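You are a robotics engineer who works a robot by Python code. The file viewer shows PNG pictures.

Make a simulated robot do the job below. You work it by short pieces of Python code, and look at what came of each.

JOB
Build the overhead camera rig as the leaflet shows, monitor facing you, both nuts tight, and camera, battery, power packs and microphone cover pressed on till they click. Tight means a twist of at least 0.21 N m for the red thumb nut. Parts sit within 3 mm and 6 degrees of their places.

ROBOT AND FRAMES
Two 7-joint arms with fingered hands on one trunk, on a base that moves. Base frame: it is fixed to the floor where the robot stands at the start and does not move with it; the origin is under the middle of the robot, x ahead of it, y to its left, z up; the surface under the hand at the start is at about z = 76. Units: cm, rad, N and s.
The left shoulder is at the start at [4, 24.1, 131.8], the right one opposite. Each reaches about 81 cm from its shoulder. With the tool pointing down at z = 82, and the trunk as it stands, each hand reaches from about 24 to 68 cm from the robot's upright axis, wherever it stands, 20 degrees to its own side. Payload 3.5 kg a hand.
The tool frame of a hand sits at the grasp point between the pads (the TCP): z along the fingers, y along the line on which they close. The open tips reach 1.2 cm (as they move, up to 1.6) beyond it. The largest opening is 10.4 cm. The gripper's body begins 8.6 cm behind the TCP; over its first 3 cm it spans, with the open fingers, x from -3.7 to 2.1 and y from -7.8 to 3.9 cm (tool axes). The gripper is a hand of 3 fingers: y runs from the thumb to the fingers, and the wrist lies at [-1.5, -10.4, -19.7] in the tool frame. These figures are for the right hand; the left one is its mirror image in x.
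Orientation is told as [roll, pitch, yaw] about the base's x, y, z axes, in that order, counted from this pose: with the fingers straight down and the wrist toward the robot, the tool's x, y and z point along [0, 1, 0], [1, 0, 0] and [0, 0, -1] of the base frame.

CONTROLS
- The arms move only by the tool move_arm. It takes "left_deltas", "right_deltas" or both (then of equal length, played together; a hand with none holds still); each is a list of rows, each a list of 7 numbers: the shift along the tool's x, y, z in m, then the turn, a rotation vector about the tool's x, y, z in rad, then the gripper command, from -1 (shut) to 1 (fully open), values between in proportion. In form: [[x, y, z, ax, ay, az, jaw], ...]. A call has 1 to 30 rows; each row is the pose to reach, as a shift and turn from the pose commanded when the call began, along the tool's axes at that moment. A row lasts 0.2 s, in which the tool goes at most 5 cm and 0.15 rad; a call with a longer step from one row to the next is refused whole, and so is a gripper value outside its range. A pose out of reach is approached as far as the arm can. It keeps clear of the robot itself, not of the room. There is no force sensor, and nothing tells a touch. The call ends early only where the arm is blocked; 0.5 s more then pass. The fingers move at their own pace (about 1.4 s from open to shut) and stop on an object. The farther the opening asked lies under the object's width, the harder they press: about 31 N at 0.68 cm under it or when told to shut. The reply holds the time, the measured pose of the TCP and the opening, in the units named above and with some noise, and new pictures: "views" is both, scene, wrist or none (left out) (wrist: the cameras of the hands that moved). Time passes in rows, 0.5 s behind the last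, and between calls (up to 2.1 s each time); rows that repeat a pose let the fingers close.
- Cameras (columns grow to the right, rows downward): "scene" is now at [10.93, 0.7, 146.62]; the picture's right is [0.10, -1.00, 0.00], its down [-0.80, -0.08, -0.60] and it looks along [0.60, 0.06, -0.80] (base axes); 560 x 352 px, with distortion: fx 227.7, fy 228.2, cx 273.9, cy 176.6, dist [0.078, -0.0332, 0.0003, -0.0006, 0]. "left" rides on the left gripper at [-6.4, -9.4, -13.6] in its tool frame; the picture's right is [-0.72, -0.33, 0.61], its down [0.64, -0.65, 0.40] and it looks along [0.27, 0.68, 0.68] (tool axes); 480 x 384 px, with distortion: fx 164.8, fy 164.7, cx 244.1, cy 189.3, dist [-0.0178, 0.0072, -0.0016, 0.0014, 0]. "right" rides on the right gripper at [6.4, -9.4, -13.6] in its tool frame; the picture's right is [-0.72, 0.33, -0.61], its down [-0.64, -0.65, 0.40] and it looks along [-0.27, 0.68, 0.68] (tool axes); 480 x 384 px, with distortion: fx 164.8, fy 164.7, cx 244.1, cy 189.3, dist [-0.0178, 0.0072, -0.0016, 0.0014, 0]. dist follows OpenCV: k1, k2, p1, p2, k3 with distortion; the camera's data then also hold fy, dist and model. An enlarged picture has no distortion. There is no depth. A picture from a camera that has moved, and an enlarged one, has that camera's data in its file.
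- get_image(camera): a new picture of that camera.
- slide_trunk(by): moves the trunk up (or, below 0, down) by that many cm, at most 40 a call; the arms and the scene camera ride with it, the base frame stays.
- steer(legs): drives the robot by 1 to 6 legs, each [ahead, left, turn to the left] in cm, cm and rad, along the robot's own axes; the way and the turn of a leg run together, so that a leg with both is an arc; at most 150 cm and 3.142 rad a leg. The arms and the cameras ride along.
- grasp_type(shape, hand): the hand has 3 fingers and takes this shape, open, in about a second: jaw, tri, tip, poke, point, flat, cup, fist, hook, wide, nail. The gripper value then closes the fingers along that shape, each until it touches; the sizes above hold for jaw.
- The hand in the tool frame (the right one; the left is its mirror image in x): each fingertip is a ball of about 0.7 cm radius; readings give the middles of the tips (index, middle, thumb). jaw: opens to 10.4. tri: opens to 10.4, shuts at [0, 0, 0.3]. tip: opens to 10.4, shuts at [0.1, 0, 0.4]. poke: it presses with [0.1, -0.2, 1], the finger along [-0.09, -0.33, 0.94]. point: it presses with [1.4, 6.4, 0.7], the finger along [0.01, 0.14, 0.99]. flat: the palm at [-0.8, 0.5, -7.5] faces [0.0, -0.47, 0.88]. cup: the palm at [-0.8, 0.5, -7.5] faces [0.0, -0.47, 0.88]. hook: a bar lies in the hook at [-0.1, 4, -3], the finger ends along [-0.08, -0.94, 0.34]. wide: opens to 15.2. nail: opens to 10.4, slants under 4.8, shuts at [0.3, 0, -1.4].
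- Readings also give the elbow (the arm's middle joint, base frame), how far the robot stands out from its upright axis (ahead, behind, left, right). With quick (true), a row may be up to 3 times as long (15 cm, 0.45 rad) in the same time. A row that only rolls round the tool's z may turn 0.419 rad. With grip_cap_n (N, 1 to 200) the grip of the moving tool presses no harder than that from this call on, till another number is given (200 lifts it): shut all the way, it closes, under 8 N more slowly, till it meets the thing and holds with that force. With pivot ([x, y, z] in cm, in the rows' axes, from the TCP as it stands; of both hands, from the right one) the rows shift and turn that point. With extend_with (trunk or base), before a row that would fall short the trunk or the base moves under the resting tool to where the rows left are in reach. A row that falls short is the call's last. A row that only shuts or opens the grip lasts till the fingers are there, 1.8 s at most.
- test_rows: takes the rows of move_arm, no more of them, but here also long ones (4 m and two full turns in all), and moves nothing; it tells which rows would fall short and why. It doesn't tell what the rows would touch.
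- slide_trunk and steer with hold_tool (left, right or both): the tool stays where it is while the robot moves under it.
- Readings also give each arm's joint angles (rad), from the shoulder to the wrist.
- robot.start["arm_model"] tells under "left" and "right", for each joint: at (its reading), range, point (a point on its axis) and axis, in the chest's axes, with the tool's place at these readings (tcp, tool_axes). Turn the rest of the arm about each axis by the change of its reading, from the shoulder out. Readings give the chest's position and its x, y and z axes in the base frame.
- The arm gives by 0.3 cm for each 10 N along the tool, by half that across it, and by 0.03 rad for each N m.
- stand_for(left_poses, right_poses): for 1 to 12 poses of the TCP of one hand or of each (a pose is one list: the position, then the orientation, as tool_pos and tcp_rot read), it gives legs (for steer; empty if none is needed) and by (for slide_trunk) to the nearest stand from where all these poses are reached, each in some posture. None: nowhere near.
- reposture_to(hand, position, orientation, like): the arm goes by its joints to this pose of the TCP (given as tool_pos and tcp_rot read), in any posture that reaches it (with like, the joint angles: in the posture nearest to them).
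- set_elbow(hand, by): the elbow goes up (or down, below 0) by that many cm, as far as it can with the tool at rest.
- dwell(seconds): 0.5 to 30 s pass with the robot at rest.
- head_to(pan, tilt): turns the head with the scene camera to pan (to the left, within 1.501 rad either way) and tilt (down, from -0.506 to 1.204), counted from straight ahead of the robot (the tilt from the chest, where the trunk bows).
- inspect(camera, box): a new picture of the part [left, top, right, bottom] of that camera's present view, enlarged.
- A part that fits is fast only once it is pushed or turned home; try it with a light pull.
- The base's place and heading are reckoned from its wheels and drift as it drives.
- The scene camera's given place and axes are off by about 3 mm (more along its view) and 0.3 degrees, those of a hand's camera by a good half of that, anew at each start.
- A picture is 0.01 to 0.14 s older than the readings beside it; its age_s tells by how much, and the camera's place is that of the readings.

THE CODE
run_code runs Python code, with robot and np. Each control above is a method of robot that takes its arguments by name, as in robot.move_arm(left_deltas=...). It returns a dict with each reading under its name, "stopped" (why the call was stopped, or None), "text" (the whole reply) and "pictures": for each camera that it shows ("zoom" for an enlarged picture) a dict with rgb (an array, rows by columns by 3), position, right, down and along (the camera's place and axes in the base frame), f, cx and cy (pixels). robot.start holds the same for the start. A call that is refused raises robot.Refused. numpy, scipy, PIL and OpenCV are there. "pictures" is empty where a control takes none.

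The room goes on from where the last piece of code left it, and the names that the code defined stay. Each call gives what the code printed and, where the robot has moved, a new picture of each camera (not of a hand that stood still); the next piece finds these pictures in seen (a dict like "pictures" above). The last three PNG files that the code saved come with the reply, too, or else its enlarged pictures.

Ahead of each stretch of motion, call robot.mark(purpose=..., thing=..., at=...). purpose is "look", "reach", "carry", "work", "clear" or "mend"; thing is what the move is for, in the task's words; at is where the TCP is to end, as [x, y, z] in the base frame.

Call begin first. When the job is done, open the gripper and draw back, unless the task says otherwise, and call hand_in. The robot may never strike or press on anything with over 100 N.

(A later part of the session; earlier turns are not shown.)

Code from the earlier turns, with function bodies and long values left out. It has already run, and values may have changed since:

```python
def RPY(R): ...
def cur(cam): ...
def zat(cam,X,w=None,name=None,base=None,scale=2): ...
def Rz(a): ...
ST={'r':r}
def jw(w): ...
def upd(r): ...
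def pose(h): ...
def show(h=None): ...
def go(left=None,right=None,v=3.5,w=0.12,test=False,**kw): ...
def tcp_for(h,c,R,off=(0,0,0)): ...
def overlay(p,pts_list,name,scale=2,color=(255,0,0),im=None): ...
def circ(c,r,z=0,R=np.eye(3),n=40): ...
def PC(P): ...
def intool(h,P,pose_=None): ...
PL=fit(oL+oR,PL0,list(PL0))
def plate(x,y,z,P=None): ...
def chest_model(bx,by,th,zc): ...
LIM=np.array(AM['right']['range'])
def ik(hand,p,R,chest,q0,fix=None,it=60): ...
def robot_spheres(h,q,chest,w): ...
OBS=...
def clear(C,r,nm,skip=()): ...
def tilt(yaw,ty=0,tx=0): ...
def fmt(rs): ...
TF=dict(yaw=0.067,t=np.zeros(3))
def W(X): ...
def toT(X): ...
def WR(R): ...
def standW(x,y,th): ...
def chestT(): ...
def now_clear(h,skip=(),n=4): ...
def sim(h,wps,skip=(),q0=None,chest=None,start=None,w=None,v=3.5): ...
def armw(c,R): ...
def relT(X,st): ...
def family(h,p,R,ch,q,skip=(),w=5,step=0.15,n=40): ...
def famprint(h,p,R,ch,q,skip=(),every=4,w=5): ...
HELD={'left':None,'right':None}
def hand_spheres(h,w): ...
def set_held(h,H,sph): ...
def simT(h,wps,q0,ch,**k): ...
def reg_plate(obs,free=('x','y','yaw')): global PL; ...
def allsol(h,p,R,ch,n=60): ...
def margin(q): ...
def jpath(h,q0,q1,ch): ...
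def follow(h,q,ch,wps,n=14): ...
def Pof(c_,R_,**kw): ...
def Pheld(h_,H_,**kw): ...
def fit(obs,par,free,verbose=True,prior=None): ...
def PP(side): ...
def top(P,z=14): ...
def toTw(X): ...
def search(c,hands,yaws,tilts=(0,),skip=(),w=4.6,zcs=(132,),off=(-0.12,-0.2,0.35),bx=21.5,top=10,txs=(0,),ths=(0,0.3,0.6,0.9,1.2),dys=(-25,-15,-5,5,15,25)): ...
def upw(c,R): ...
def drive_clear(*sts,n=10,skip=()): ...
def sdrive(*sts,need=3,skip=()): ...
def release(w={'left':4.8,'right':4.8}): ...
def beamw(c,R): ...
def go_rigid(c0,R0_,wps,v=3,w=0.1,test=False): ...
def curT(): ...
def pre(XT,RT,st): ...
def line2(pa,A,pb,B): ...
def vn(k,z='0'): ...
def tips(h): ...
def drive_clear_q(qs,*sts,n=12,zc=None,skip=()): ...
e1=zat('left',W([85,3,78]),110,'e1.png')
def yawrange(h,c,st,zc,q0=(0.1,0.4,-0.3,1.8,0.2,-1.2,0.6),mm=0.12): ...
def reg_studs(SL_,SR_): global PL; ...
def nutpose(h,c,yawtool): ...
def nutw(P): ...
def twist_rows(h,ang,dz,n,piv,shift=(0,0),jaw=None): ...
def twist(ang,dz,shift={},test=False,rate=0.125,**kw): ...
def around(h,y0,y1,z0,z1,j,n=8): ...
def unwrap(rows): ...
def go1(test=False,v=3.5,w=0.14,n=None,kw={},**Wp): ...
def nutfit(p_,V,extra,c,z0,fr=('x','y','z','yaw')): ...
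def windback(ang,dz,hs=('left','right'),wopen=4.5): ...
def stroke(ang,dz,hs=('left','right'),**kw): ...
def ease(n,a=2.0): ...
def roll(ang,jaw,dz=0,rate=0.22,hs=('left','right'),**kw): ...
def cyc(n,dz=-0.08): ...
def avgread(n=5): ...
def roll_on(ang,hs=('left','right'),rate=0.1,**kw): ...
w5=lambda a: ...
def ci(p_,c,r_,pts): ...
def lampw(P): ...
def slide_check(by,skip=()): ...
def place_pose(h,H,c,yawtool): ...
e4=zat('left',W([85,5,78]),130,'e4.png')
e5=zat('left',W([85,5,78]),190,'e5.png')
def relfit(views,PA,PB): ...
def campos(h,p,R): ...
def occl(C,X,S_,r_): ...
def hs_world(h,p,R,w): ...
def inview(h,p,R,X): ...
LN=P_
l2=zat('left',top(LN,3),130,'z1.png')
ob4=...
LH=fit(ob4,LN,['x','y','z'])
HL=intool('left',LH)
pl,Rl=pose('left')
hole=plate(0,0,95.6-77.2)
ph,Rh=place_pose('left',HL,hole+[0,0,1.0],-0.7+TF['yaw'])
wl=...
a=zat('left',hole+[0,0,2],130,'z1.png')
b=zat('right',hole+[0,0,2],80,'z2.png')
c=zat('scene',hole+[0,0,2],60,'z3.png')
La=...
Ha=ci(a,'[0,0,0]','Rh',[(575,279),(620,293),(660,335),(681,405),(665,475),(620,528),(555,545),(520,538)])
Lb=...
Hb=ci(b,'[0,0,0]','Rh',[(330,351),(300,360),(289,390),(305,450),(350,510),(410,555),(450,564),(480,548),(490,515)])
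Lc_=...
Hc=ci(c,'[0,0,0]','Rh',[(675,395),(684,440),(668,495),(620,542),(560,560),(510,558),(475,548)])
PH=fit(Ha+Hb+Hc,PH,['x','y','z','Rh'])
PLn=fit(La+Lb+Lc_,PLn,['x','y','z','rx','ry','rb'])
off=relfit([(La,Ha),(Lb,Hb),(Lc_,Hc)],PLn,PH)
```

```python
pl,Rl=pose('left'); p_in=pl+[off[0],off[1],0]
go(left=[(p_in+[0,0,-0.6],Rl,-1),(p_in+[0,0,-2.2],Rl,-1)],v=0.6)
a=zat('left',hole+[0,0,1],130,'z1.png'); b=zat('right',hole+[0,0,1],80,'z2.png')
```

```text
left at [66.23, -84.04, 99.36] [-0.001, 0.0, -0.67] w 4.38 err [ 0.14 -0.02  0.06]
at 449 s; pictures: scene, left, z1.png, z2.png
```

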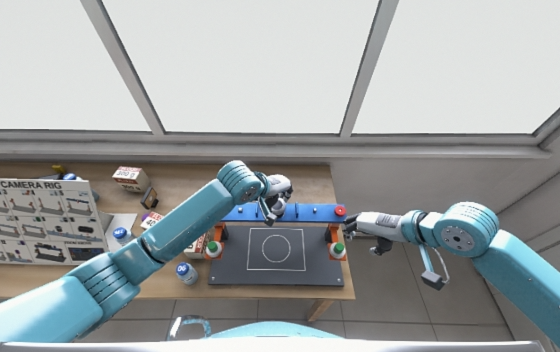

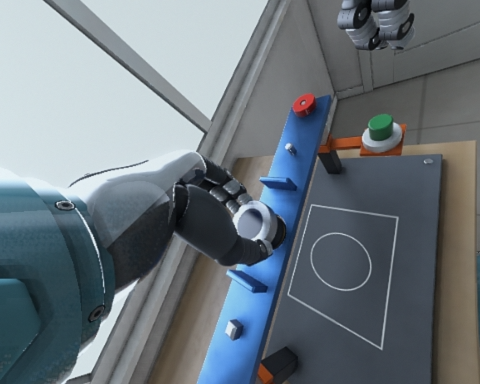

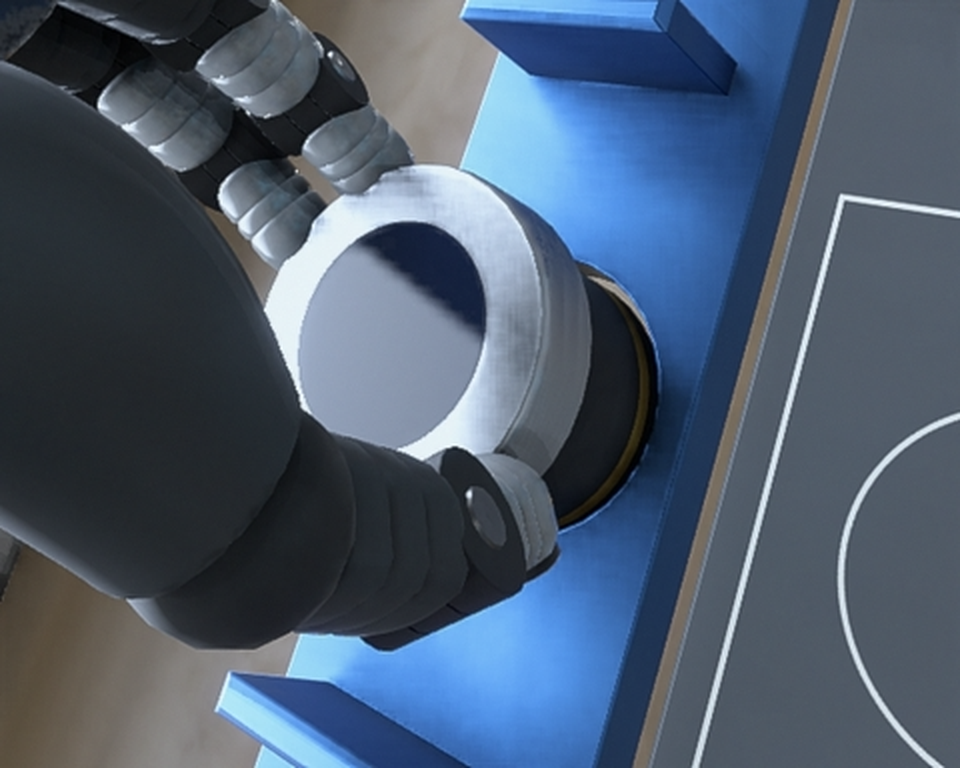

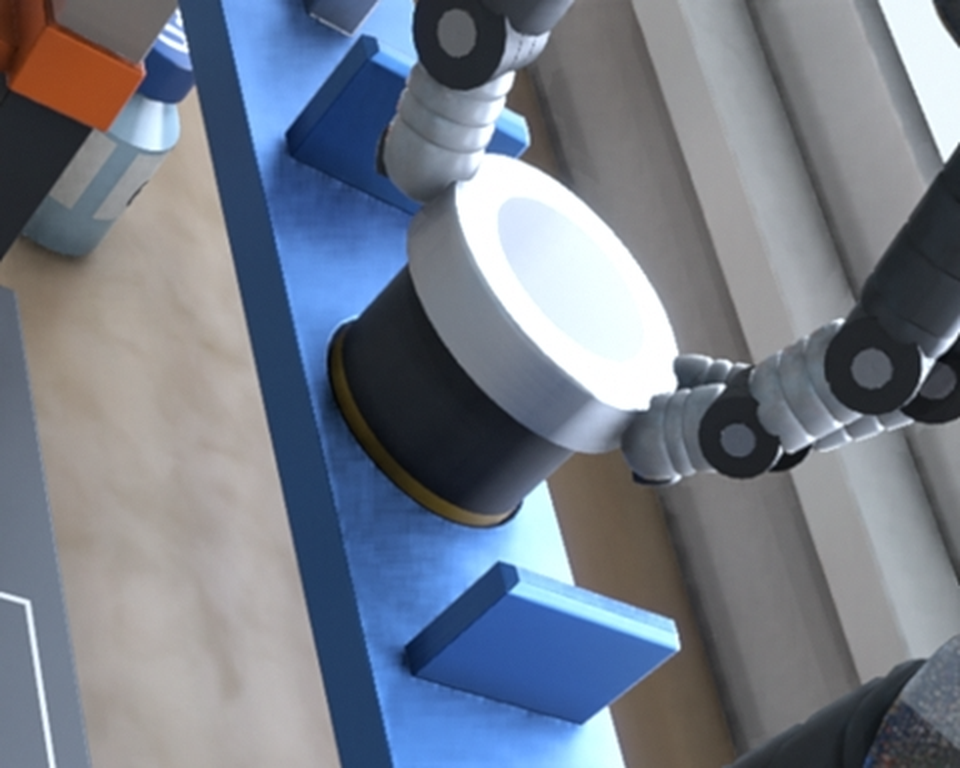

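```python
pl,Rl=pose('left')
go(left=[(np.r_[pl[:2]+[-0.08,0.03],96.68],Rl,-1)],v=0.8)
robot.mark(purpose='clear',thing='lens',at=[66.2,-84,103])
release({'left':6.4})
a=zat('left',hole+[0,0,1],130,'z1.png'); b=zat('right',hole+[0,0,0],80,'z2.png')
```

```text
left at [65.99, -84.09, 96.57] [0.0, -0.001, -0.671] w 4.38 err [-0.16 -0.08 -0.11]
{'left': (6.44, [66.08, -83.94, 96.44])}
at 451 s; pictures: scene, left, z1.png, z2.png
```

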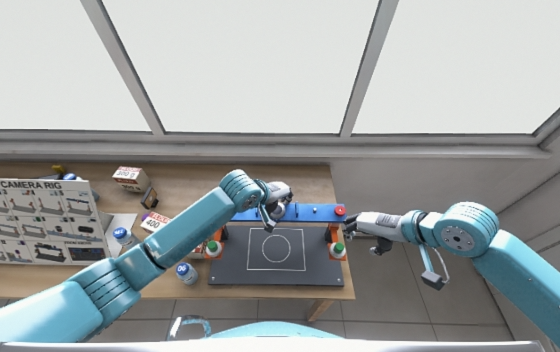

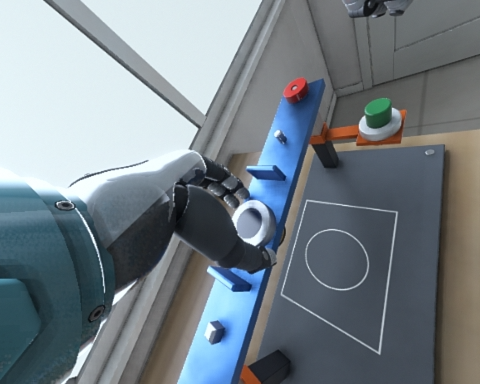

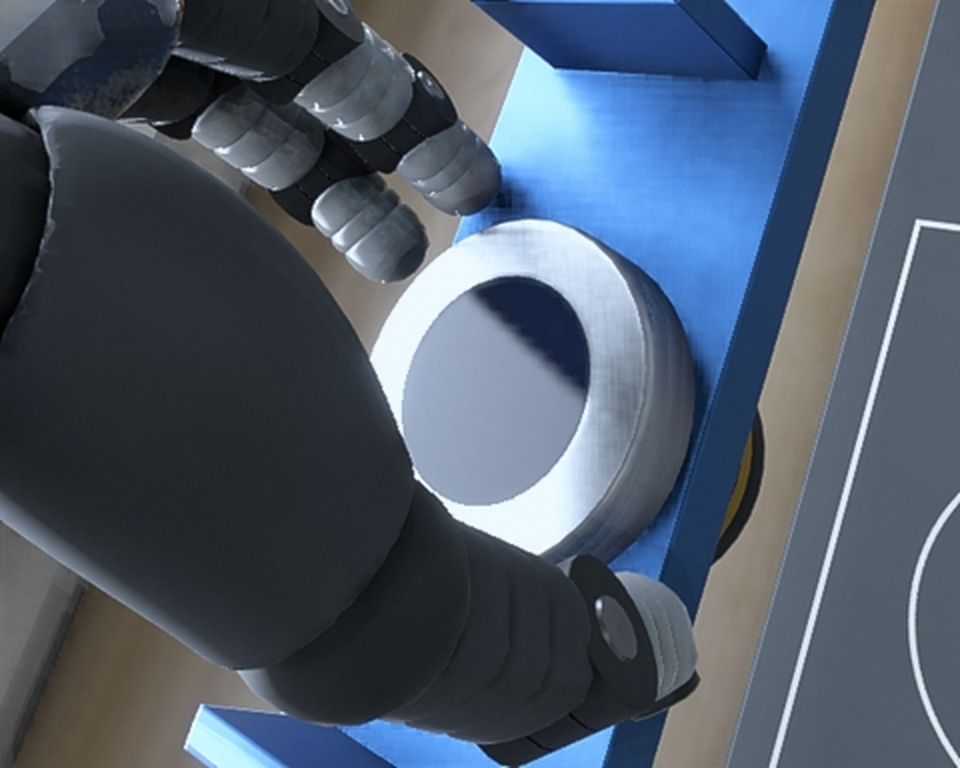

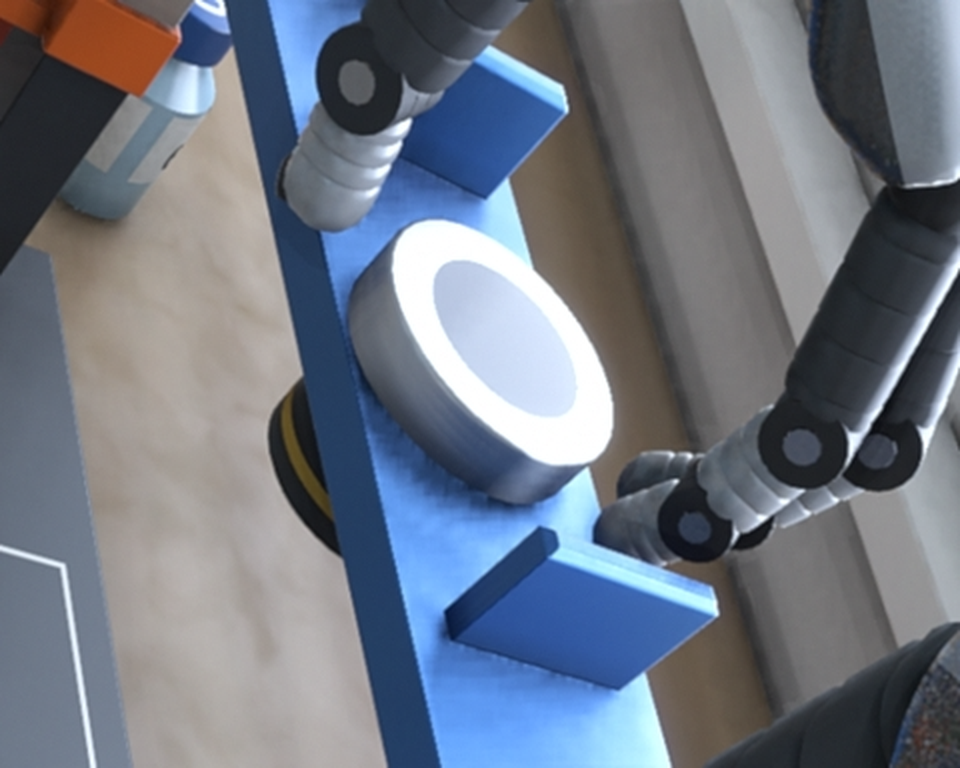

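```python
# camera body frame = final orientation: +x toward bump, +y toward red dot end; origin at bottom centre
def camobs(p,d):
    E={'bl':'[a,b,H]','fl':'[-a,b,H]','br':'[a,-b,H]','fr':'[-a,-b,H]','bl0':'[a,b,0]','br0':'[a,-b,0]','fr0':'[-a,-b,0]','fl0':'[-a,b,0]',
       'w1':'[wa,w1,H]','w2':'[-wa,w1,H]','w3':'[-wa,w2,H]','w4':'[wa,w2,H]',
       's1':'[sa,sy+sb,H]','s2':'[-sa,sy+sb,H]','s3':'[-sa,sy-sb,H]','s4':'[sa,sy-sb,H]',
       'v1':'[a+va,vb,vh]','v2':'[a+va,-vb,vh]','v3':'[a,-vb,vh]','v4':'[a,vb,vh]'}
    return [(p,E[k],*uv) for k,uv in d.items()]
o4=camobs(e4,dict(bl=(355,80),fl=(252,243),br=(841,466),fr=(712,686),w1=(366,128),w2=(293,246),w3=(538,476),w4=(620,338),s1=(693,404),s2=(618,536),s3=(700,616),s4=(784,481),v1=(514,157),v2=(648,262),v3=(627,290),v4=(496,185)))
o5=camobs(e5,dict(bl=(366,263),fl=(249,451),w1=(373,317),w2=(288,456),w4=(646,599),s1=(737,699),bl0=(420,264),v1=(527,357),v2=(690,495),v3=(663,533),v4=(510,390)))
o1=camobs(e1,dict(bl=(675,246),fl=(453,238),br=(446,605),fr=(248,561),w1=(628,269),w2=(464,262),w3=(346,452),w4=(493,471),s1=(459,519),s2=(323,497),s3=(287,550),s4=(421,579),bl0=(688,340),br0=(472,672),fr0=(281,627),v1=(638,379),v2=(578,478),v3=(542,472),v4=(606,377)))
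CB=dict(x=83.9,y=5.9,z=76.15,yaw=0.245+np.pi,a=2.7,b=5.3,H=3.6,wa=1.9,w1=4.5,w2=-1.5,sa=1.8,sb=0.9,sy=-3.7,va=1,vb=1.8,vh=3.2)
shape=['a','b','H','wa','w1','w2','sa','sb','sy','va','vb','vh']
C45=fit(o4+o5,CB,['x','y','z','yaw']+shape)
C1=fit(o1,C45,['x','y','yaw']+shape)
```

```text
x=85.438(0.02) y=8.818(0.006) z=76.370(0.105) yaw=3.436(0.001) a=2.775(0.012) b=5.408(0.014) H=3.597(0.091) wa=1.891(0.012) w1=4.507(0.017) w2=-1.687(0.014) sa=1.740(0.013) sb=0.883(0.009) sy=-4.067(0.013) va=0.961(0.019) vb=1.479(0.009) vh=3.726(0.106) | rms 0.151 max 0.35@25
x=84.578(0.019) y=9.373(0.014) yaw=3.437(0.002) a=2.763(0.011) b=5.351(0.013) H=3.541(0.031) wa=1.968(0.014) w1=4.557(0.026) w2=-1.643(0.024) sa=1.805(0.015) sb=0.894(0.015) sy=-3.979(0.019) va=0.963(0.022) vb=1.437(0.015) vh=3.470(0.037) | rms 0.069 max 0.25@18
at 451 s; pictures: none, as the robot has not moved
```

```python
C4=fit(o4,C1,['x','y','z','yaw','a','wa','w1','w2','sa','sb','sy','va','vb'])
C5=fit(o5,C4,['x','y','z','yaw','H'])
def batobs(p,d):
    E={'t1':'[a,b,H]','t2':'[-a,b,H]','t3':'[-a,-b,H]','t4':'[a,-b,H]','b1':'[a,b,0]','b2':'[-a,b,0]','b3':'[-a,-b,0]','b4':'[a,-b,0]'}
    return [(p,E[k],*uv) for k,uv in d.items()]
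# battery frame: x thin way (T x), y long way
b1_=batobs(e1,dict(t1=(203,337),t2=(233,352),t3=(320,270),t4=(288,256),b2=(262,424),b3=(348,347),b1=(238,408)))
B1=fit(b1_,dict(x=92,y=8,z=76.15,yaw=0,a=0.7,b=1.6,H=3.7),['x','y','yaw','a','b','H'])
b4_=batobs(e4,dict(t1=(279,564),t2=(325,537),t3=(240,388),t4=(198,415),b2=(356,507),b3=(274,371)))
B4=fit(b4_,B1,['x','y','yaw','a','b','H'])
for C_,B_ in((C1,B1),(C4,B4)): print(Rz(-(C_['yaw']-np.pi-0.245))@(PC(B_)-PC(C_))+[83.9,5.9,0], B_['yaw']-(C_['yaw']-np.pi-0.245))
```

```text
x=85.375(0.019) y=8.899(0.008) z=76.714(0.081) yaw=3.429(0.002) a=2.751(0.014) wa=1.891(0.015) w1=4.451(0.021) w2=-1.681(0.016) sa=1.714(0.015) sb=0.818(0.01) sy=-4.011(0.014) va=0.948(0.025) vb=1.481(0.011) | rms 0.074 max 0.17@15
x=85.617(0.021) y=8.627(0.008) z=75.916(0.075) yaw=3.435(0.002) H=3.702(0.058) | rms 0.077 max 0.18@7
x=92.386(0.022) y=8.615(0.014) yaw=-0.043(0.008) a=0.639(0.015) b=1.611(0.011) H=3.480(0.031) | rms 0.026 max 0.07@4
x=93.133(0.029) y=8.331(0.009) yaw=-0.049(0.007) a=0.740(0.017) b=1.584(0.009) H=3.252(0.084) | rms 0.009 max 0.02@2
[91.66   4.747 -0.22 ] -0.09414695672050113
[91.627  5.003 -0.564] -0.09162973134545868
at 451 s; pictures: none, as the robot has not moved
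```

```python
OBS['batt']=('box',[91.6,4.9,77.9],Rz(-0.09),[0.72,1.6,1.75])
OBS['board']=('box',[61.2,32,77.3],np.eye(3),[11.3,17,1.2])
cc=np.array([83.9,5.9,78.4])+Rz(0.245+np.pi)@[0.48,0,0]
import time; t0=time.time()
search(cc,['left'],[0.245-np.pi],skip=('cam',),w=8.2,zcs=(122,126,130),ths=(0.9,1.2,1.5),dys=(-15,-5,5,15,25),off=(-0.2,0,0.35),txs=(0,0.2,-0.2),tilts=(0,))
search(cc,['right'],[0.245+np.pi],skip=('cam',),w=8.2,zcs=(122,126,130),ths=(0.9,1.2,1.5),dys=(-15,-5,5,15,25),off=(-0.2,0,0.35),txs=(0,0.2,-0.2))
print(time.time()-t0)
```

```text
left -2.9 0 0 hand (2.1, 'batt', 'hand')
      ((2.1, 'window', 'wrist'), (21.5, -8, -1.2, 122), [-0.79, 1.52, -0.3, 0.92, -0.4, 1.33, 0.19])
      ((2.2, 'window', 'wrist'), (21.5, 9, -1.5, 126), [-0.69, 1.34, -0.3, 0.84, -0.43, 1.29, 0.37])
left -2.9 0 0.2 hand (2.3, 'batt', 'hand')
      ((5.7, 'window', 'wrist'), (21.5, -14, -0.9, 122), [-0.16, 1.41, -0.3, 1.16, 1.95, -1.33, -2.55])
      ((5.2, 'leaflet', 'elbow'), (21.5, -14, -0.9, 126), [0.03, 1.2, -0.3, 0.98, 1.7, -1.44, -2.59])
left -2.9 0 -0.2 hand (1.6, 'batt', 'hand')
right 3.39 0 0 hand (1.9, 'batt', 'hand')
      ((2.9, 'window', 'wrist'), (21.5, 29, 1.2, 122), [-0.93, 1.49, -0.3, 0.85, -0.61, 1.32, -0.28])
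      ((2.9, 'window', 'wrist'), (21.5, 29, 1.2, 122), [-0.52, 1.53, -0.8, 0.85, -0.5, 1.3, -0.32])
right 3.39 0 0.2 hand (2.2, 'batt', 'hand')
      ((5.7, 'window', 'wrist'), (21.5, 9, 1.2, 126), [-0.29, 1.36, -0.3, 1.24, 1.86, -1.25, -2.67])
      ((5.7, 'window', 'wrist'), (21.5, 9, 1.2, 130), [-0.11, 1.15, -0.3, 1.05, 1.63, -1.36, -2.72])
right 3.39 0 -0.2 hand (0.9, 'window', 'cam')
1.7015948295593262
at 451 s; pictures: none, as the robot has not moved
```

```python
print('camera, thumb on bump')
search(cc,['left','right'],[0.245],skip=('cam',),w=8.2,zcs=(126,132,138),ths=(0,0.4,0.8,1.2),dys=(-15,-5,5,15,25),off=(-0.2,0,0.35))
cb=np.array([91.6,4.9,79.0])
print('battery across long side')
search(cb,['left'],[-0.09-np.pi/2],skip=('batt','cam'),w=4.8,zcs=(122,126,130),ths=(0.6,0.9,1.2,1.5),dys=(-15,-5,5,15,25),tilts=(0,0.2,-0.2))
search(cb,['right'],[-0.09+np.pi/2],skip=('batt','cam'),w=4.8,zcs=(122,126,130),ths=(0.6,0.9,1.2,1.5),dys=(-15,-5,5,15,25),tilts=(0,0.2,-0.2))
print('battery across thin side')
search(cb,['left','right'],[-0.09],skip=('batt','cam'),w=3.0,zcs=(126,132,138),ths=(0.3,0.6,0.9,1.2),dys=(-15,-5,5,15,25),txs=(0,0.2,-0.2,0.35,-0.35))
```

```text
camera, thumb on bump
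left 0.24 0 0 hand (1.7, 'batt', 'hand')
      ((1.1, 'leaflet', 'fore'), (21.5, 2, -1.2, 126), [-0.85, 1.65, -0.3, 1.89, 0.29, -0.96, 2.73])
      ((1.1, 'leaflet', 'fore'), (21.5, 22, -1.2, 126), [0.11, 0.84, -0.3, 1.61, 0.17, -1.5, 1.76])
right 0.24 0 0 hand (1.7, 'batt', 'hand')
      ((1.5, 'leaflet', 'fore'), (21.5, -1, 1.2, 126), [-0.52, 1.41, -0.3, 1.84, 0.17, -0.88, 2.05])
      ((1.7, 'leaflet', 'fore'), (21.5, -1, 1.2, 126), [-0.1, 1.49, -0.8, 1.84, 0.16, -0.86, 2.18])
battery across long side
left -1.66 0 0 hand (1.4, 'sill', 'hand')
      ((2.2, 'window', 'wrist'), (21.5, -5, -0.9, 122), [0.27, 1.17, -0.3, 0.8, 2.06, -1.18, -1.67])
      ((2.3, 'window', 'wrist'), (21.5, 11, -1.2, 126), [-0.04, 1.2, -0.3, 0.86, 2.35, -0.88, -1.62])
left -1.66 0.2 0 hand (1.1, 'b180', 'cam')
      ((6.1, 'b180', 'wrist'), (21.5, -5, -0.9, 122), [-0.12, 1.35, -0.3, 1.12, 2.44, -0.76, -1.84])
      ((6.1, 'b180', 'fore'), (21.5, -5, -0.9, 126), [0.07, 1.15, -0.3, 0.92, 2.18, -0.87, -1.84])
left -1.66 -0.2 0 hand hits (-0.4, 'window', 'hand')
right 1.48 0 0 hand (1.1, 'sill', 'hand')
      ((4.1, 'window', 'wrist'), (21.5, -1, 1.2, 126), [-0.2, 1.27, -0.3, 1.01, 2.49, -0.65, -1.49])
      ((4.1, 'window', 'wrist'), (21.5, -1, 1.2, 130), [0.01, 1.08, -0.3, 0.77, 2.25, -0.76, -1.52])
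right 1.48 0.2 0 hand hits (-0.4, 'sill', 'hand')
right 1.48 -0.2 0 hand (1.5, 'sill', 'hand')
      ((6.4, 'leaflet', 'elbow'), (21.5, 15, 0.9, 122), [-0.26, 1.44, -0.3, 1.24, 2.6, -0.53, -1.75])
      ((6.8, 'window', 'wrist'), (21.5, 25, 0.9, 122), [-0.59, 1.53, -0.3, 1.03, 0.11, 0.74, 0.85])
battery across thin side
left -0.09 0 0 hand hits (-1.1, 'sill', 'hand')
left -0.09 0 0.2 hand hits (-1.8, 'sill', 'hand')
left -0.09 0 -0.2 hand hits (-0.4, 'sill', 'hand')
left -0.09 0 0.35 hand hits (-2.3, 'sill', 'hand')
left -0.09 0 -0.35 hand hits (0.2, 'sill', 'hand')
right -0.09 0 0 hand hits (-1.1, 'sill', 'hand')
right -0.09 0 0.2 hand hits (-1.8, 'sill', 'hand')
right -0.09 0 -0.2 hand hits (-0.4, 'sill', 'hand')
right -0.09 0 0.35 hand hits (-2.3, 'sill', 'hand')
right -0.09 0 -0.35 hand (0.3, 'sill', 'hand')
      ((2.8, 'leaflet', 'fore'), (21.5, 9, 1.2, 126), [-0.27, 1.45, -0.8, 1.68, -0.07, -1.13, 2.63])
      ((3.0, 'leaflet', 'fore'), (21.5, -1, 1.2, 126), [0.44, 1.32, -1.3, 1.61, 0.08, -1.24, 2.42])
at 451 s; pictures: none, as the robot has not moved
```

```python
print(LIM.T)
# bump's lower edge from e1
Pb=fit([(e1,'[a+va,-vb,v0]',590,540),(e1,'[a+va,vb,v0]',651,443)],dict(C1,v0=0.5),['v0'])
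def scan(h,c,R,off,stands,zcs,skip,w,q0):
    res=[]; p=tcp_for(h,c,R,off)
    for st in stands:
        for zc in zcs:
            ch=chest_model(*st,zc); row=[]
            for j3 in(0.1,-0.3,-0.7):
                q=ik(h,p,R,ch,np.array(q0,float),fix=(2,j3),it=50)
                if q is None or q[5]>0: continue
                C,r_,nm=robot_spheres(h,q,ch,w); k=[i for i,n in enumerate(nm) if n not in('hand','cam')]
                row.append((round(float(margin(q)),2),clear(C[k],r_[k],[nm[i] for i in k],skip)[0],q.round(2).tolist()))
            if len(row)>=2: res.append((min(min(r[0] for r in row)*10,min(r[1][0] for r in row),5)+0.3*len(row),st,zc,row))
    res.sort(key=lambda x:-x[0])
    for r in res[:4]:
        print(round(r[0],1),r[1],r[2]); [print('     ',x) for x in r[3]]
for tx in(0.1,0.2):
    print('tx',tx)
    scan('left',cc,tilt(0.245-np.pi,0,tx),(-0.2,0,0.35),[(21.5,y,th) for y in(-22,-18,-14,-10,-6,0) for th in(-0.8,-0.95,-1.1,-1.25)],(124,127,130),('cam',),8.2,[0,1.2,-0.3,1.0,1.8,-1.4,-2.5])
```

```text
[[-1.152 -0.401 -2.566  0.035 -2.862 -2.007 -3.002]
 [ 2.967  2.566  2.566  2.513  2.862  2.007  3.002]]
v0=0.908(0.035) | rms 0.038 max 0.05@1
tx 0.1
4.5 (21.5, 0, -1.1) 130
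      (0.36, (3.7, 'window', 'wrist'), [0.14, 0.88, 0.1, 0.75, 1.26, -1.65, -2.55])
      (0.47, (3.7, 'window', 'wrist'), [0.16, 1.02, -0.3, 0.75, 1.64, -1.5, -2.53])
      (0.44, (3.8, 'window', 'wrist'), [0.28, 1.12, -0.7, 0.75, 1.94, -1.38, -2.56])
4.4 (21.5, 0, -1.1) 127
      (0.36, (3.5, 'window', 'wrist'), [-0.0, 0.97, 0.1, 0.94, 1.43, -1.65, -2.44])
      (0.55, (3.6, 'window', 'wrist'), [0.03, 1.15, -0.3, 0.94, 1.79, -1.46, -2.45])
      (0.51, (3.6, 'window', 'wrist'), [0.2, 1.26, -0.7, 0.94, 2.04, -1.33, -2.49])
4.3 (21.5, -6, -1.1) 124
      (0.48, (3.7, 'window', 'wrist'), [-0.43, 1.23, 0.1, 1.06, 1.88, -1.46, -2.52])
      (0.39, (3.8, 'window', 'wrist'), [-0.36, 1.41, -0.3, 1.06, 2.21, -1.29, -2.61])
      (0.34, (3.9, 'window', 'wrist'), [-0.09, 1.47, -0.7, 1.06, 2.36, -1.23, -2.66])
4.3 (21.5, -6, -1.1) 127
      (0.44, (3.8, 'window', 'wrist'), [-0.2, 1.07, 0.1, 0.91, 1.61, -1.57, -2.56])
      (0.4, (3.8, 'window', 'wrist'), [-0.16, 1.23, -0.3, 0.91, 1.97, -1.39, -2.6])
      (0.34, (3.9, 'window', 'wrist'), [0.02, 1.33, -0.7, 0.91, 2.21, -1.29, -2.66])
tx 0.2
5.9 (21.5, 0, -1.1) 124
      (0.6, (5.3, 'window', 'wrist'), [-0.33, 1.18, 0.1, 1.25, 1.69, -1.41, -2.27])
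      (0.66, (5.4, 'window', 'wrist'), [-0.25, 1.4, -0.3, 1.25, 2.02, -1.18, -2.34])
      (0.61, (5.5, 'window', 'wrist'), [0.04, 1.47, -0.7, 1.25, 2.15, -1.11, -2.39])
5.9 (21.5, 0, -1.1) 127
      (0.5, (5.3, 'window', 'wrist'), [-0.16, 1.02, 0.1, 1.13, 1.48, -1.51, -2.33])
      (0.65, (5.4, 'window', 'wrist'), [-0.11, 1.23, -0.3, 1.13, 1.83, -1.28, -2.35])
      (0.6, (5.5, 'window', 'wrist'), [0.1, 1.34, -0.7, 1.13, 2.04, -1.16, -2.4])
5.6 (21.5, 0, -1.1) 130
      (0.47, (5.5, 'window', 'wrist'), [-0.03, 0.91, 0.1, 0.97, 1.32, -1.54, -2.42])
      (0.6, (5.5, 'window', 'wrist'), [0.0, 1.1, -0.3, 0.97, 1.68, -1.34, -2.4])
      (0.56, (5.5, 'window', 'wrist'), [0.16, 1.21, -0.7, 0.97, 1.95, -1.2, -2.44])
5.4 (21.5, -10, -0.95) 124
      (0.45, (4.6, 'leaflet', 'elbow'), [-0.17, 1.12, 0.1, 1.15, 1.53, -1.56, -2.45])
      (0.53, (5.6, 'window', 'wrist'), [-0.11, 1.32, -0.3, 1.15, 1.86, -1.34, -2.48])
      (0.48, (5.7, 'window', 'wrist'), [0.13, 1.41, -0.7, 1.15, 2.04, -1.24, -2.52])
at 451 s; pictures: none, as the robot has not moved
```

```python
stC=(21.5,-3,-1.1); RcT=tilt(0.245-np.pi,0,0.12); pcT=tcp_for('left',cc,RcT,(-0.2,0,0.35)); print(pcT)
pl,Rl=pose('left')
pp,Rp=pre(np.r_[pcT[:2]+[-1.5,0],98],RcT,stC); print(toT(pp),RPY(Rp))
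wl=[(pl+[0,0,6],Rl,jw(6.4)),(W([52,-70,104]),None,jw(7)),(pp,Rp,jw(8.2))]
wl[1]=(wl[1][0],WR(tilt(-1.0)),jw(7))
q=sim('left',wl,skip=('walls','beam')); sim('left',wl[1:],start=wl[0][:2])
go(left=wl,test=True)
drive_clear_q({'left':q,'right':np.array(ST['r']['right_joint angles'])},stC,zc=150.5,n=25)
```

```text
[83.345  5.967 78.747]
[ 36.256 -28.887  98.   ] [ 0.    0.12 -1.75]
sim left end q [-0.14  1.51 -0.61  1.23  2.26 -1.2  -2.46] [(7.9, 'postL', 'hand', [52.0, -70.0, 104.0]), (11.5, 'packL', 'hand', [50.0, -65.0, 104.0]), (12.9, 'postR', 'hand', [61.0, -87.0, 97.0]), (13.5, 'lampL', 'hand', [50.0, -65.0, 104.0])]
sim left end q [-0.13  1.52 -0.62  1.23  2.26 -1.2  -2.46] [(3.4, 'walls', 'hand', [61.0, -87.0, 103.0]), (5.9, 'beam', 'hand', [61.0, -87.0, 103.0]), (7.9, 'postL', 'hand', [52.0, -71.0, 104.0]), (11.5, 'packL', 'hand', [50.0, -65.0, 104.0])]
24 rows: every row is in reach
left fingertips at the last pose, as now bent (base frame): [[37.7, -30.0, 97.2], [39.4, -30.2, 97.2], [39.6, -22.2, 98.3]]
left (3.6, 'leaflet', 'hand') right (15.4, 'postR', 'hand') max x 21.5
at 451 s; pictures: scene
```

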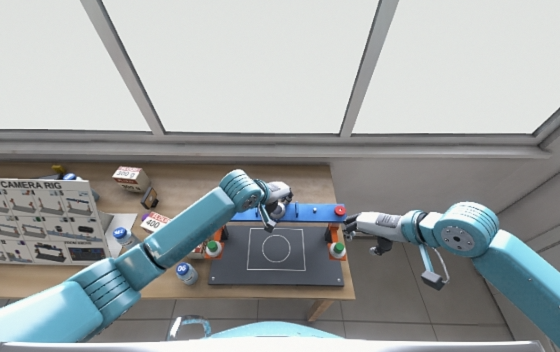

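```python
pp[2]=95.5; wl[2]=(pp,Rp,jw(8.2))
robot.mark(purpose='reach',thing='camera body',at=W(pcT).round(1).tolist())
go(left=wl,v=3.8,w=0.13)
upd(robot.slide_trunk(by=13)); show()
drive_clear(stC,n=25)
S=cur('scene'); c=zat('scene',hole+[0,0,1],80,'z3.png',base=S)
```

```text
left at [38.91, -26.41, 95.46] [0.004, 0.115, -1.744] w 8.18 err [-0.25 -0.22 -0.04]
left [38.91, -26.27, 108.46] [0.003, 0.115, -1.743] w 8.15 q [-0.3, 1.258, -0.145, 1.14, 1.892, -1.388, -2.372] el [21.68, -32.09, 143.59]
right [55.39, -104.86, 113.99] [0.002, -0.001, 0.937] w 4.26 q [0.035, 0.99, -0.524, 2.155, 0.932, -0.908, -0.164] el [29.82, -132.88, 136.13]
t 458.5 base [22.52, -84.88, 0.047] chest [22.45, -84.51, 153.94] out [37.7, 24.0, 71.1, 56.2]
drive clear (4.0, 'leaflet', 'hand', 'left') max base x 21.5
at 458 s; pictures: scene, right, left, z3.png
```

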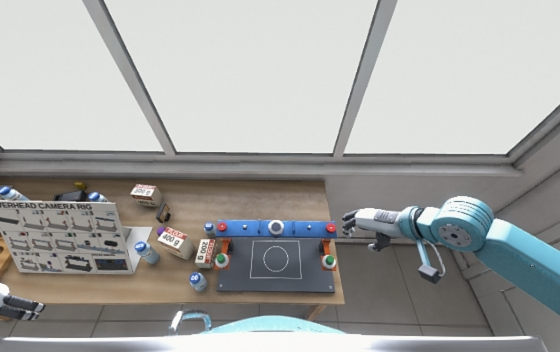

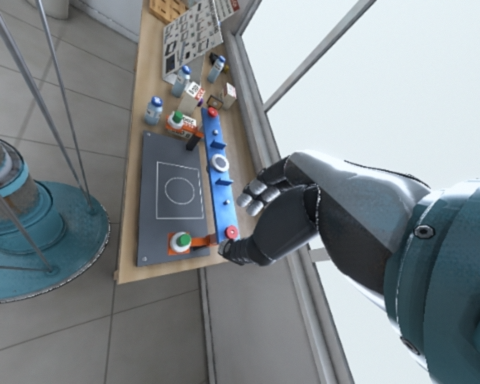

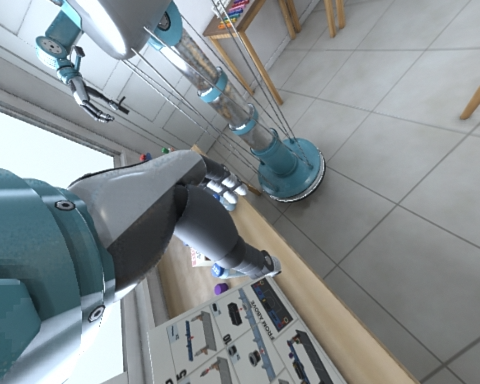

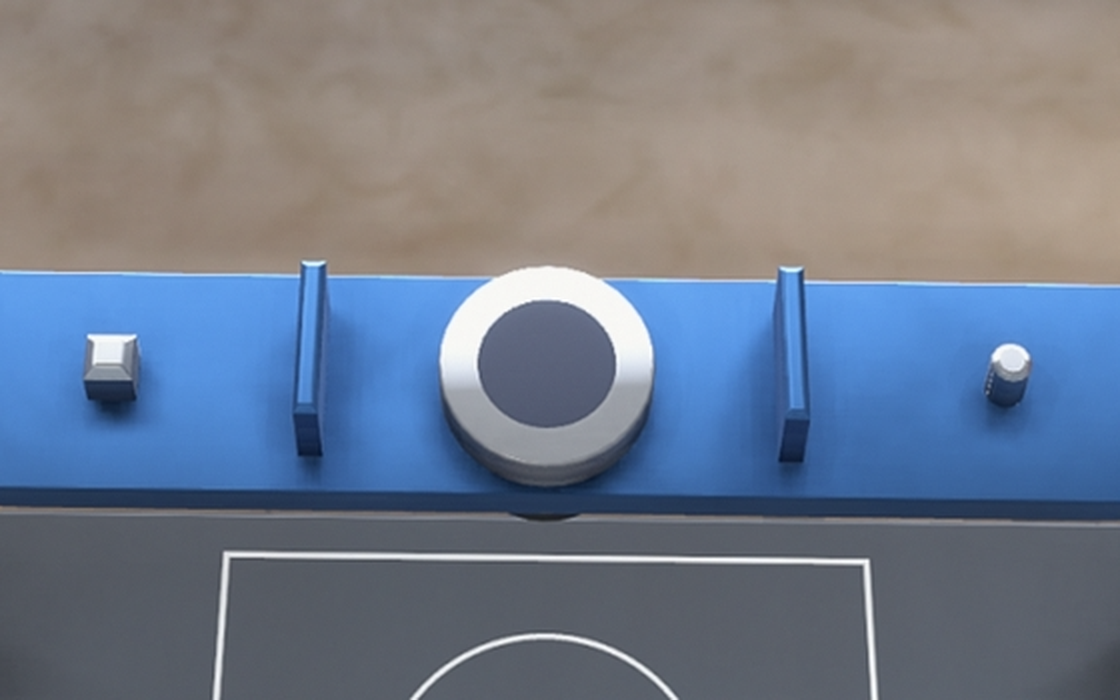

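```python
rigS=c; rigR=zat('right',hole+[0,0,1],100,'rigR.png'); TFp=dict(TF); PLp=dict(PL)
sdrive(stC)
Lc=cur('left'); l1=zat('left',W([86,5.5,78]),110,'z1.png',base=Lc); print(curT())
```

```text
drive clear (4.6, 'leaflet', 'hand', 'left') max base x 21.5
left [82.53, 8.99, 108.6] [0.004, 0.117, -2.872] w 8.15 q [-0.304, 1.26, -0.143, 1.143, 1.895, -1.386, -2.372] el [69.89, 22.33, 144.21]
right [18.35, -39.48, 113.91] [0.002, 0.0, -0.194] w 4.26 q [0.033, 0.99, -0.524, 2.155, 0.934, -0.906, -0.164] el [-17.97, -28.1, 136.06]
t 463.3 base [22.86, -0.56, -1.086] chest [22.61, -1.03, 153.89] out [37.7, 24.0, 71.0, 56.3]
[20.766 -2.763 -1.117]
at 463 s; pictures: scene, right, left, rigR.png, z1.png
```

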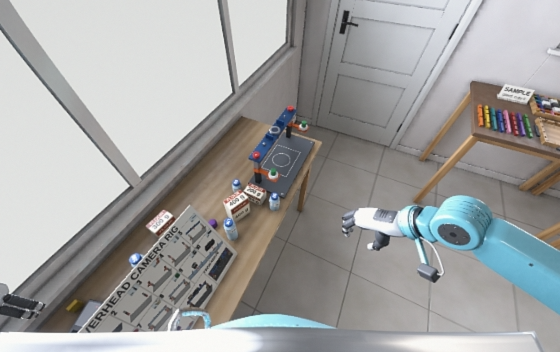

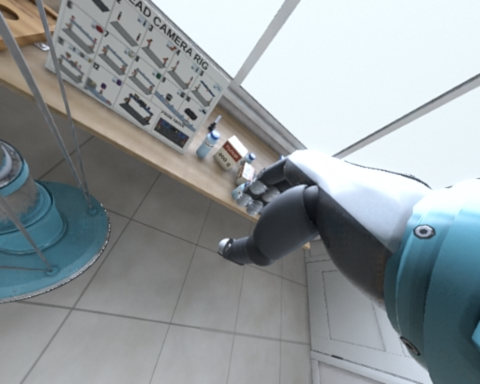

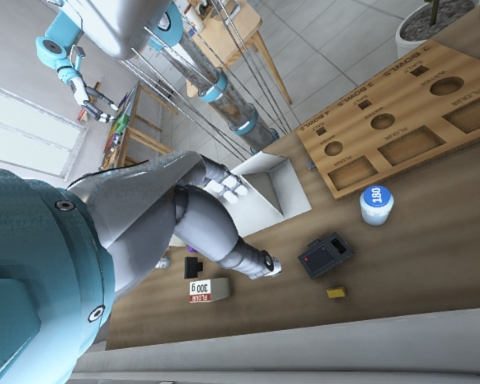

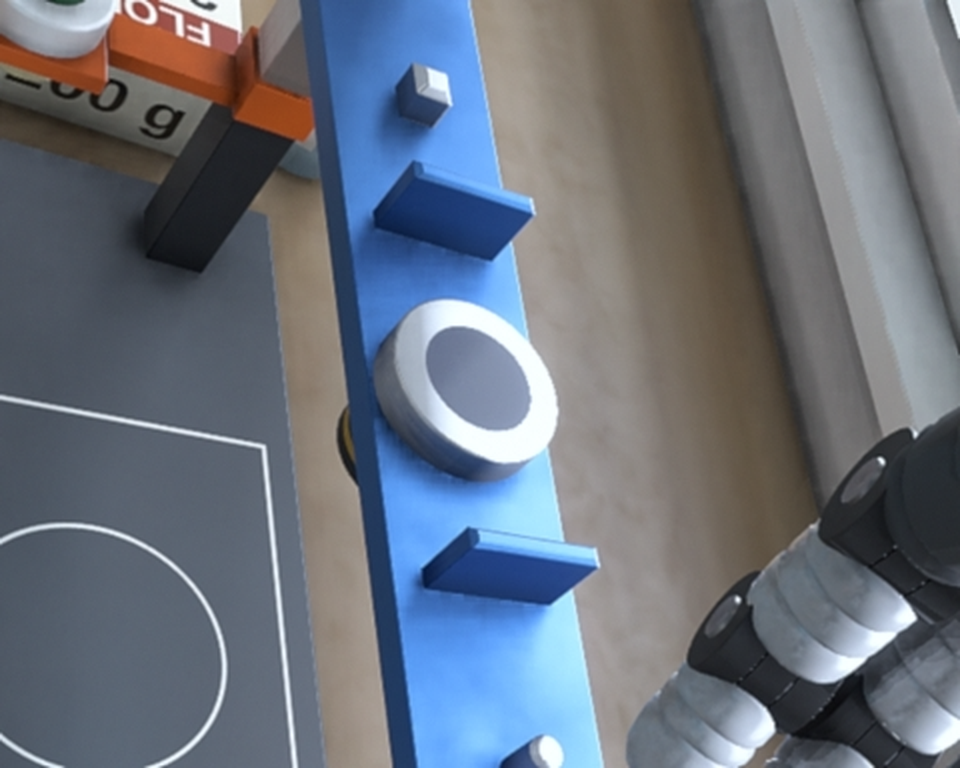

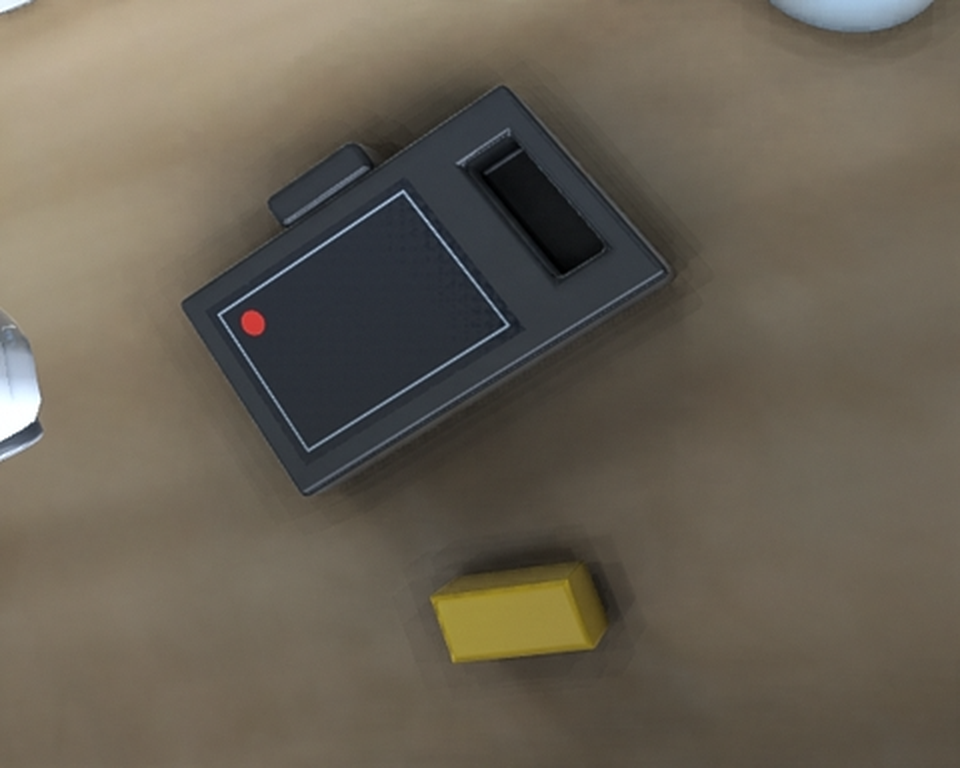

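```python
oA=camobs(l1,dict(bl=(180,304),br=(503,84),fr=(673,271),fl=(305,496),w1=(219,315),w2=(308,450),w3=(509,325),w4=(403,191),s1=(456,163),s4=(509,128),s3=(612,249),s2=(558,282),v1=(266,202),v2=(354,141)))
CA=fit(oA,dict(C1,x=85,y=9),['x','y','yaw']); CA2=fit(oA,CA,['x','y','z','yaw','a','wa','w1','w2','sa','sb','sy','va','vb'])
bA=batobs(l1,dict(t1=(592,651),t2=(569,577),t3=(430,599),t4=(452,663),b1=(608,625),b2=(582,561),b3=(459,576)))
BA=fit(bA,dict(B1,x=93,y=9),['x','y','yaw','a','b','H'])
print(toT(PC(CA)),CA['yaw']-np.pi-TF['yaw'],toT(PC(BA)),BA['yaw']-TF['yaw'])
# sill edge check
Lw=cur('left'); overlay(Lw,[[W([95.2,y,85.7]) for y in np.linspace(-40,25,20)],[W([100.4,y,85.8]) for y in np.linspace(-40,25,20)]]+circ(W([79,19,92]),1.5),'o.png',2)
slide_check(-22,skip=('cam',))
```

```text
x=85.377(0.007) y=9.296(0.008) yaw=3.425(0.002) | rms 0.087 max 0.18@11
x=85.397(0.011) y=9.394(0.024) z=76.871(0.12) yaw=3.425(0.002) a=2.688(0.015) wa=1.885(0.014) w1=4.526(0.029) w2=-1.580(0.025) sa=1.713(0.014) sb=0.783(0.015) sy=-3.930(0.022) va=0.897(0.025) vb=1.485(0.022) | rms 0.047 max 0.12@2
x=92.824(0.012) y=8.561(0.017) yaw=-0.046(0.006) a=0.699(0.009) b=1.569(0.012) H=3.714(0.107) | rms 0.041 max 0.08@1
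[83.561  5.127 76.37 ] 0.25202010256994894 [90.982  4.159 76.15 ] -0.07702547935750095
left [(np.float64(-0.9), (6.6, 'window', 'wrist')), (np.float64(-0.5), (6.6, 'window', 'wrist')), (np.float64(-0.1), (6.4, 'window', 'wrist')), (np.float64(0.3), (6.3, 'window', 'wrist')), (np.float64(0.5), (6.1, 'leaflet', 'fore'))]
right [(np.float64(-1.3), (32.7, 'b90', 'hand')), (np.float64(-0.9), (32.7, 'b90', 'hand')), (np.float64(-0.5), (32.7, 'b90', 'hand')), (np.float64(-0.2), (32.7, 'b90', 'hand')), (np.float64(0.1), (32.7, 'b90', 'hand'))]
at 463 s; pictures: o.png
```

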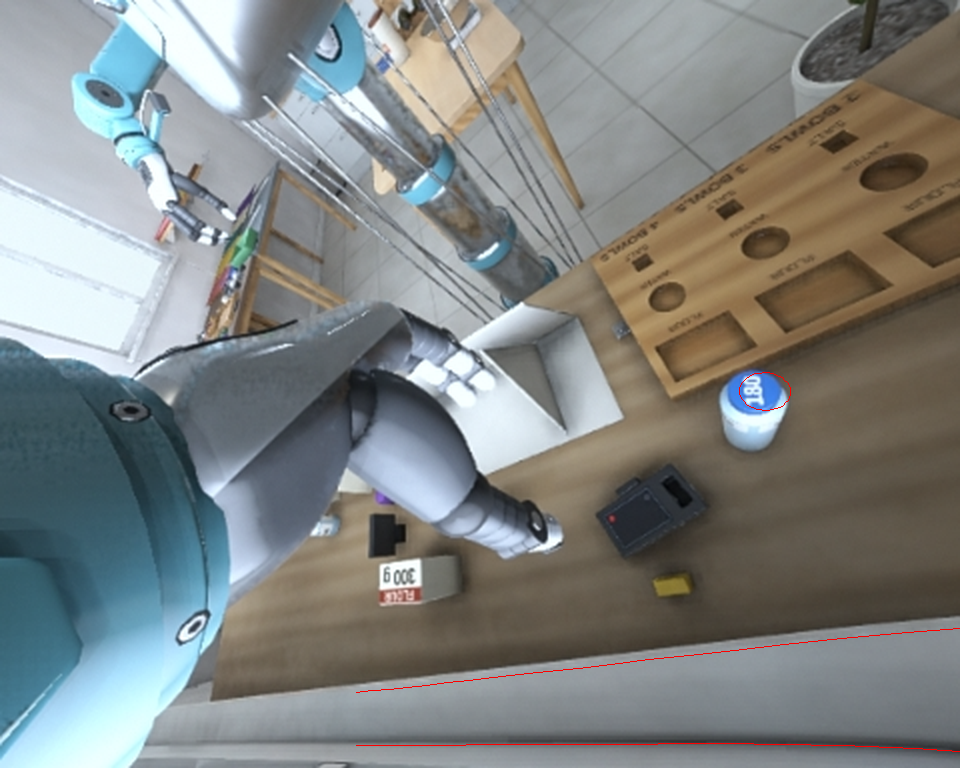

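```python
TF['t']=TF['t']+Rz(TF['yaw'])@[-0.45,-0.8,0]
slide_check(-24,skip=('cam',))
upd(robot.slide_trunk(by=-24)); show()
Lc=cur('left'); l2=zat('left',PC(CA)+[2,0,2],200,'z1.png',base=Lc); now_clear('left',('cam',))
```

```text
left [(np.float64(-0.9), (6.2, 'window', 'wrist')), (np.float64(-0.5), (6.1, 'window', 'wrist')), (np.float64(-0.0), (5.9, 'window', 'wrist')), (np.float64(0.3), (5.9, 'window', 'wrist')), (np.float64(0.5), (5.6, 'leaflet', 'elbow'))]
right [(np.float64(-1.3), (32.3, 'b90', 'hand')), (np.float64(-0.9), (32.3, 'b90', 'hand')), (np.float64(-0.5), (32.3, 'b90', 'hand')), (np.float64(-0.2), (32.3, 'b90', 'hand')), (np.float64(0.1), (32.3, 'b90', 'hand'))]
left [82.48, 8.93, 84.58] [0.004, 0.117, -2.872] w 8.15 q [-0.38, 1.065, 0.271, 1.203, 1.602, -1.573, -2.344] el [67.82, 22.35, 116.07]
right [18.46, -39.42, 90.05] [0.002, -0.002, -0.194] w 4.26 q [0.093, 1.1, -0.616, 2.225, 0.874, -0.81, -0.049] el [-18.15, -30.33, 114.51]
t 466.9 base [22.87, -0.52, -1.086] chest [23.76, -2.99, 129.95] out [37.7, 24.0, 71.1, 57.7]
left clear [(5.9, 'window', 'wrist'), (6.6, 'batt', 'hand'), (8.5, 'sill', 'hand'), (8.8, 'support', 'hand')] q [-0.38, 1.065, 0.271, 1.203, 1.602, -1.573, -2.344]
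at 467 s; pictures: scene, right, left, z1.png
```

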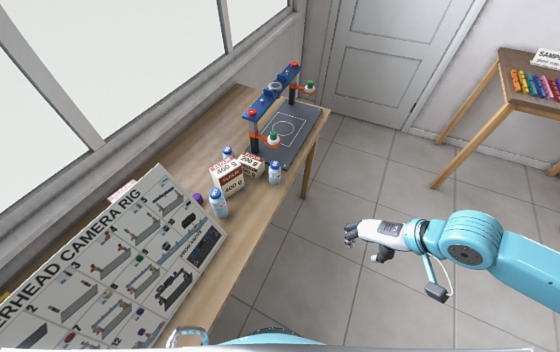

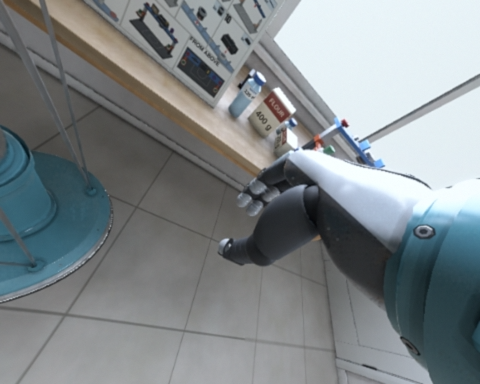

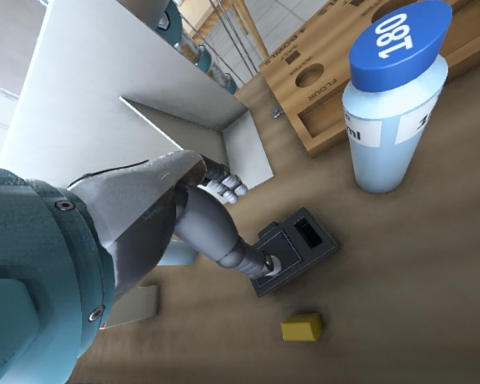

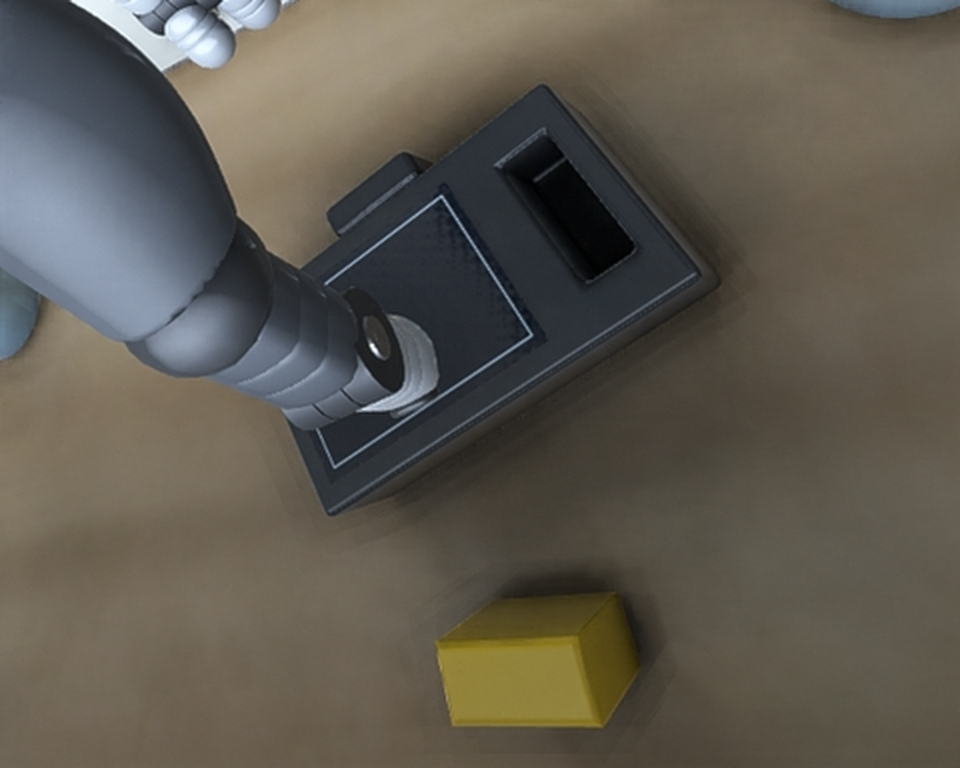

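```python
oB=camobs(l2,dict(br=(544,83),fr=(703,275),fl=(330,517),w2=(335,466),w3=(531,336),w4=(442,196),s1=(494,165),s4=(545,127),s3=(641,251),s2=(587,286),v1=(325,214),v2=(405,150),fr0=(720,284)))
CA=fit(oA+oB,dict(CA2,z=76.15,H=3.8),['x','y','z','yaw','a','b','H','wa','w1','w2','sa','sb','sy','va','vb','vh'])
CB2=fit(oB,CA,['x','y','z','yaw'])
bB=batobs(l2,dict(t1=(603,728),t2=(578,636),t3=(436,641),t4=(452,726),b1=(639,666),b2=(614,592),b3=(497,599)))
BA=fit(bA+bB,BA,['x','y','z','yaw','a','b','H'])
```

```text
x=85.345(0.008) y=9.221(0.016) z=76.583(0.236) yaw=3.423(0.001) a=2.752(0.011) b=5.432(0.014) H=2.909(0.234) wa=1.925(0.011) w1=4.635(0.023) w2=-1.570(0.019) sa=1.745(0.01) sb=0.782(0.011) sy=-3.990(0.016) va=0.752(0.027) vb=1.496(0.016) vh=3.265(0.236) | rms 0.050 max 0.14@2
x=85.361(0.01) y=9.168(0.014) z=76.500(0.038) yaw=3.423(0.002) | rms 0.038 max 0.09@9
x=92.831(0.013) y=8.552(0.021) z=76.153(0.079) yaw=-0.044(0.004) a=0.697(0.007) b=1.557(0.009) H=3.631(0.051) | rms 0.041 max 0.09@1
at 467 s; pictures: none, as the robot has not moved
```

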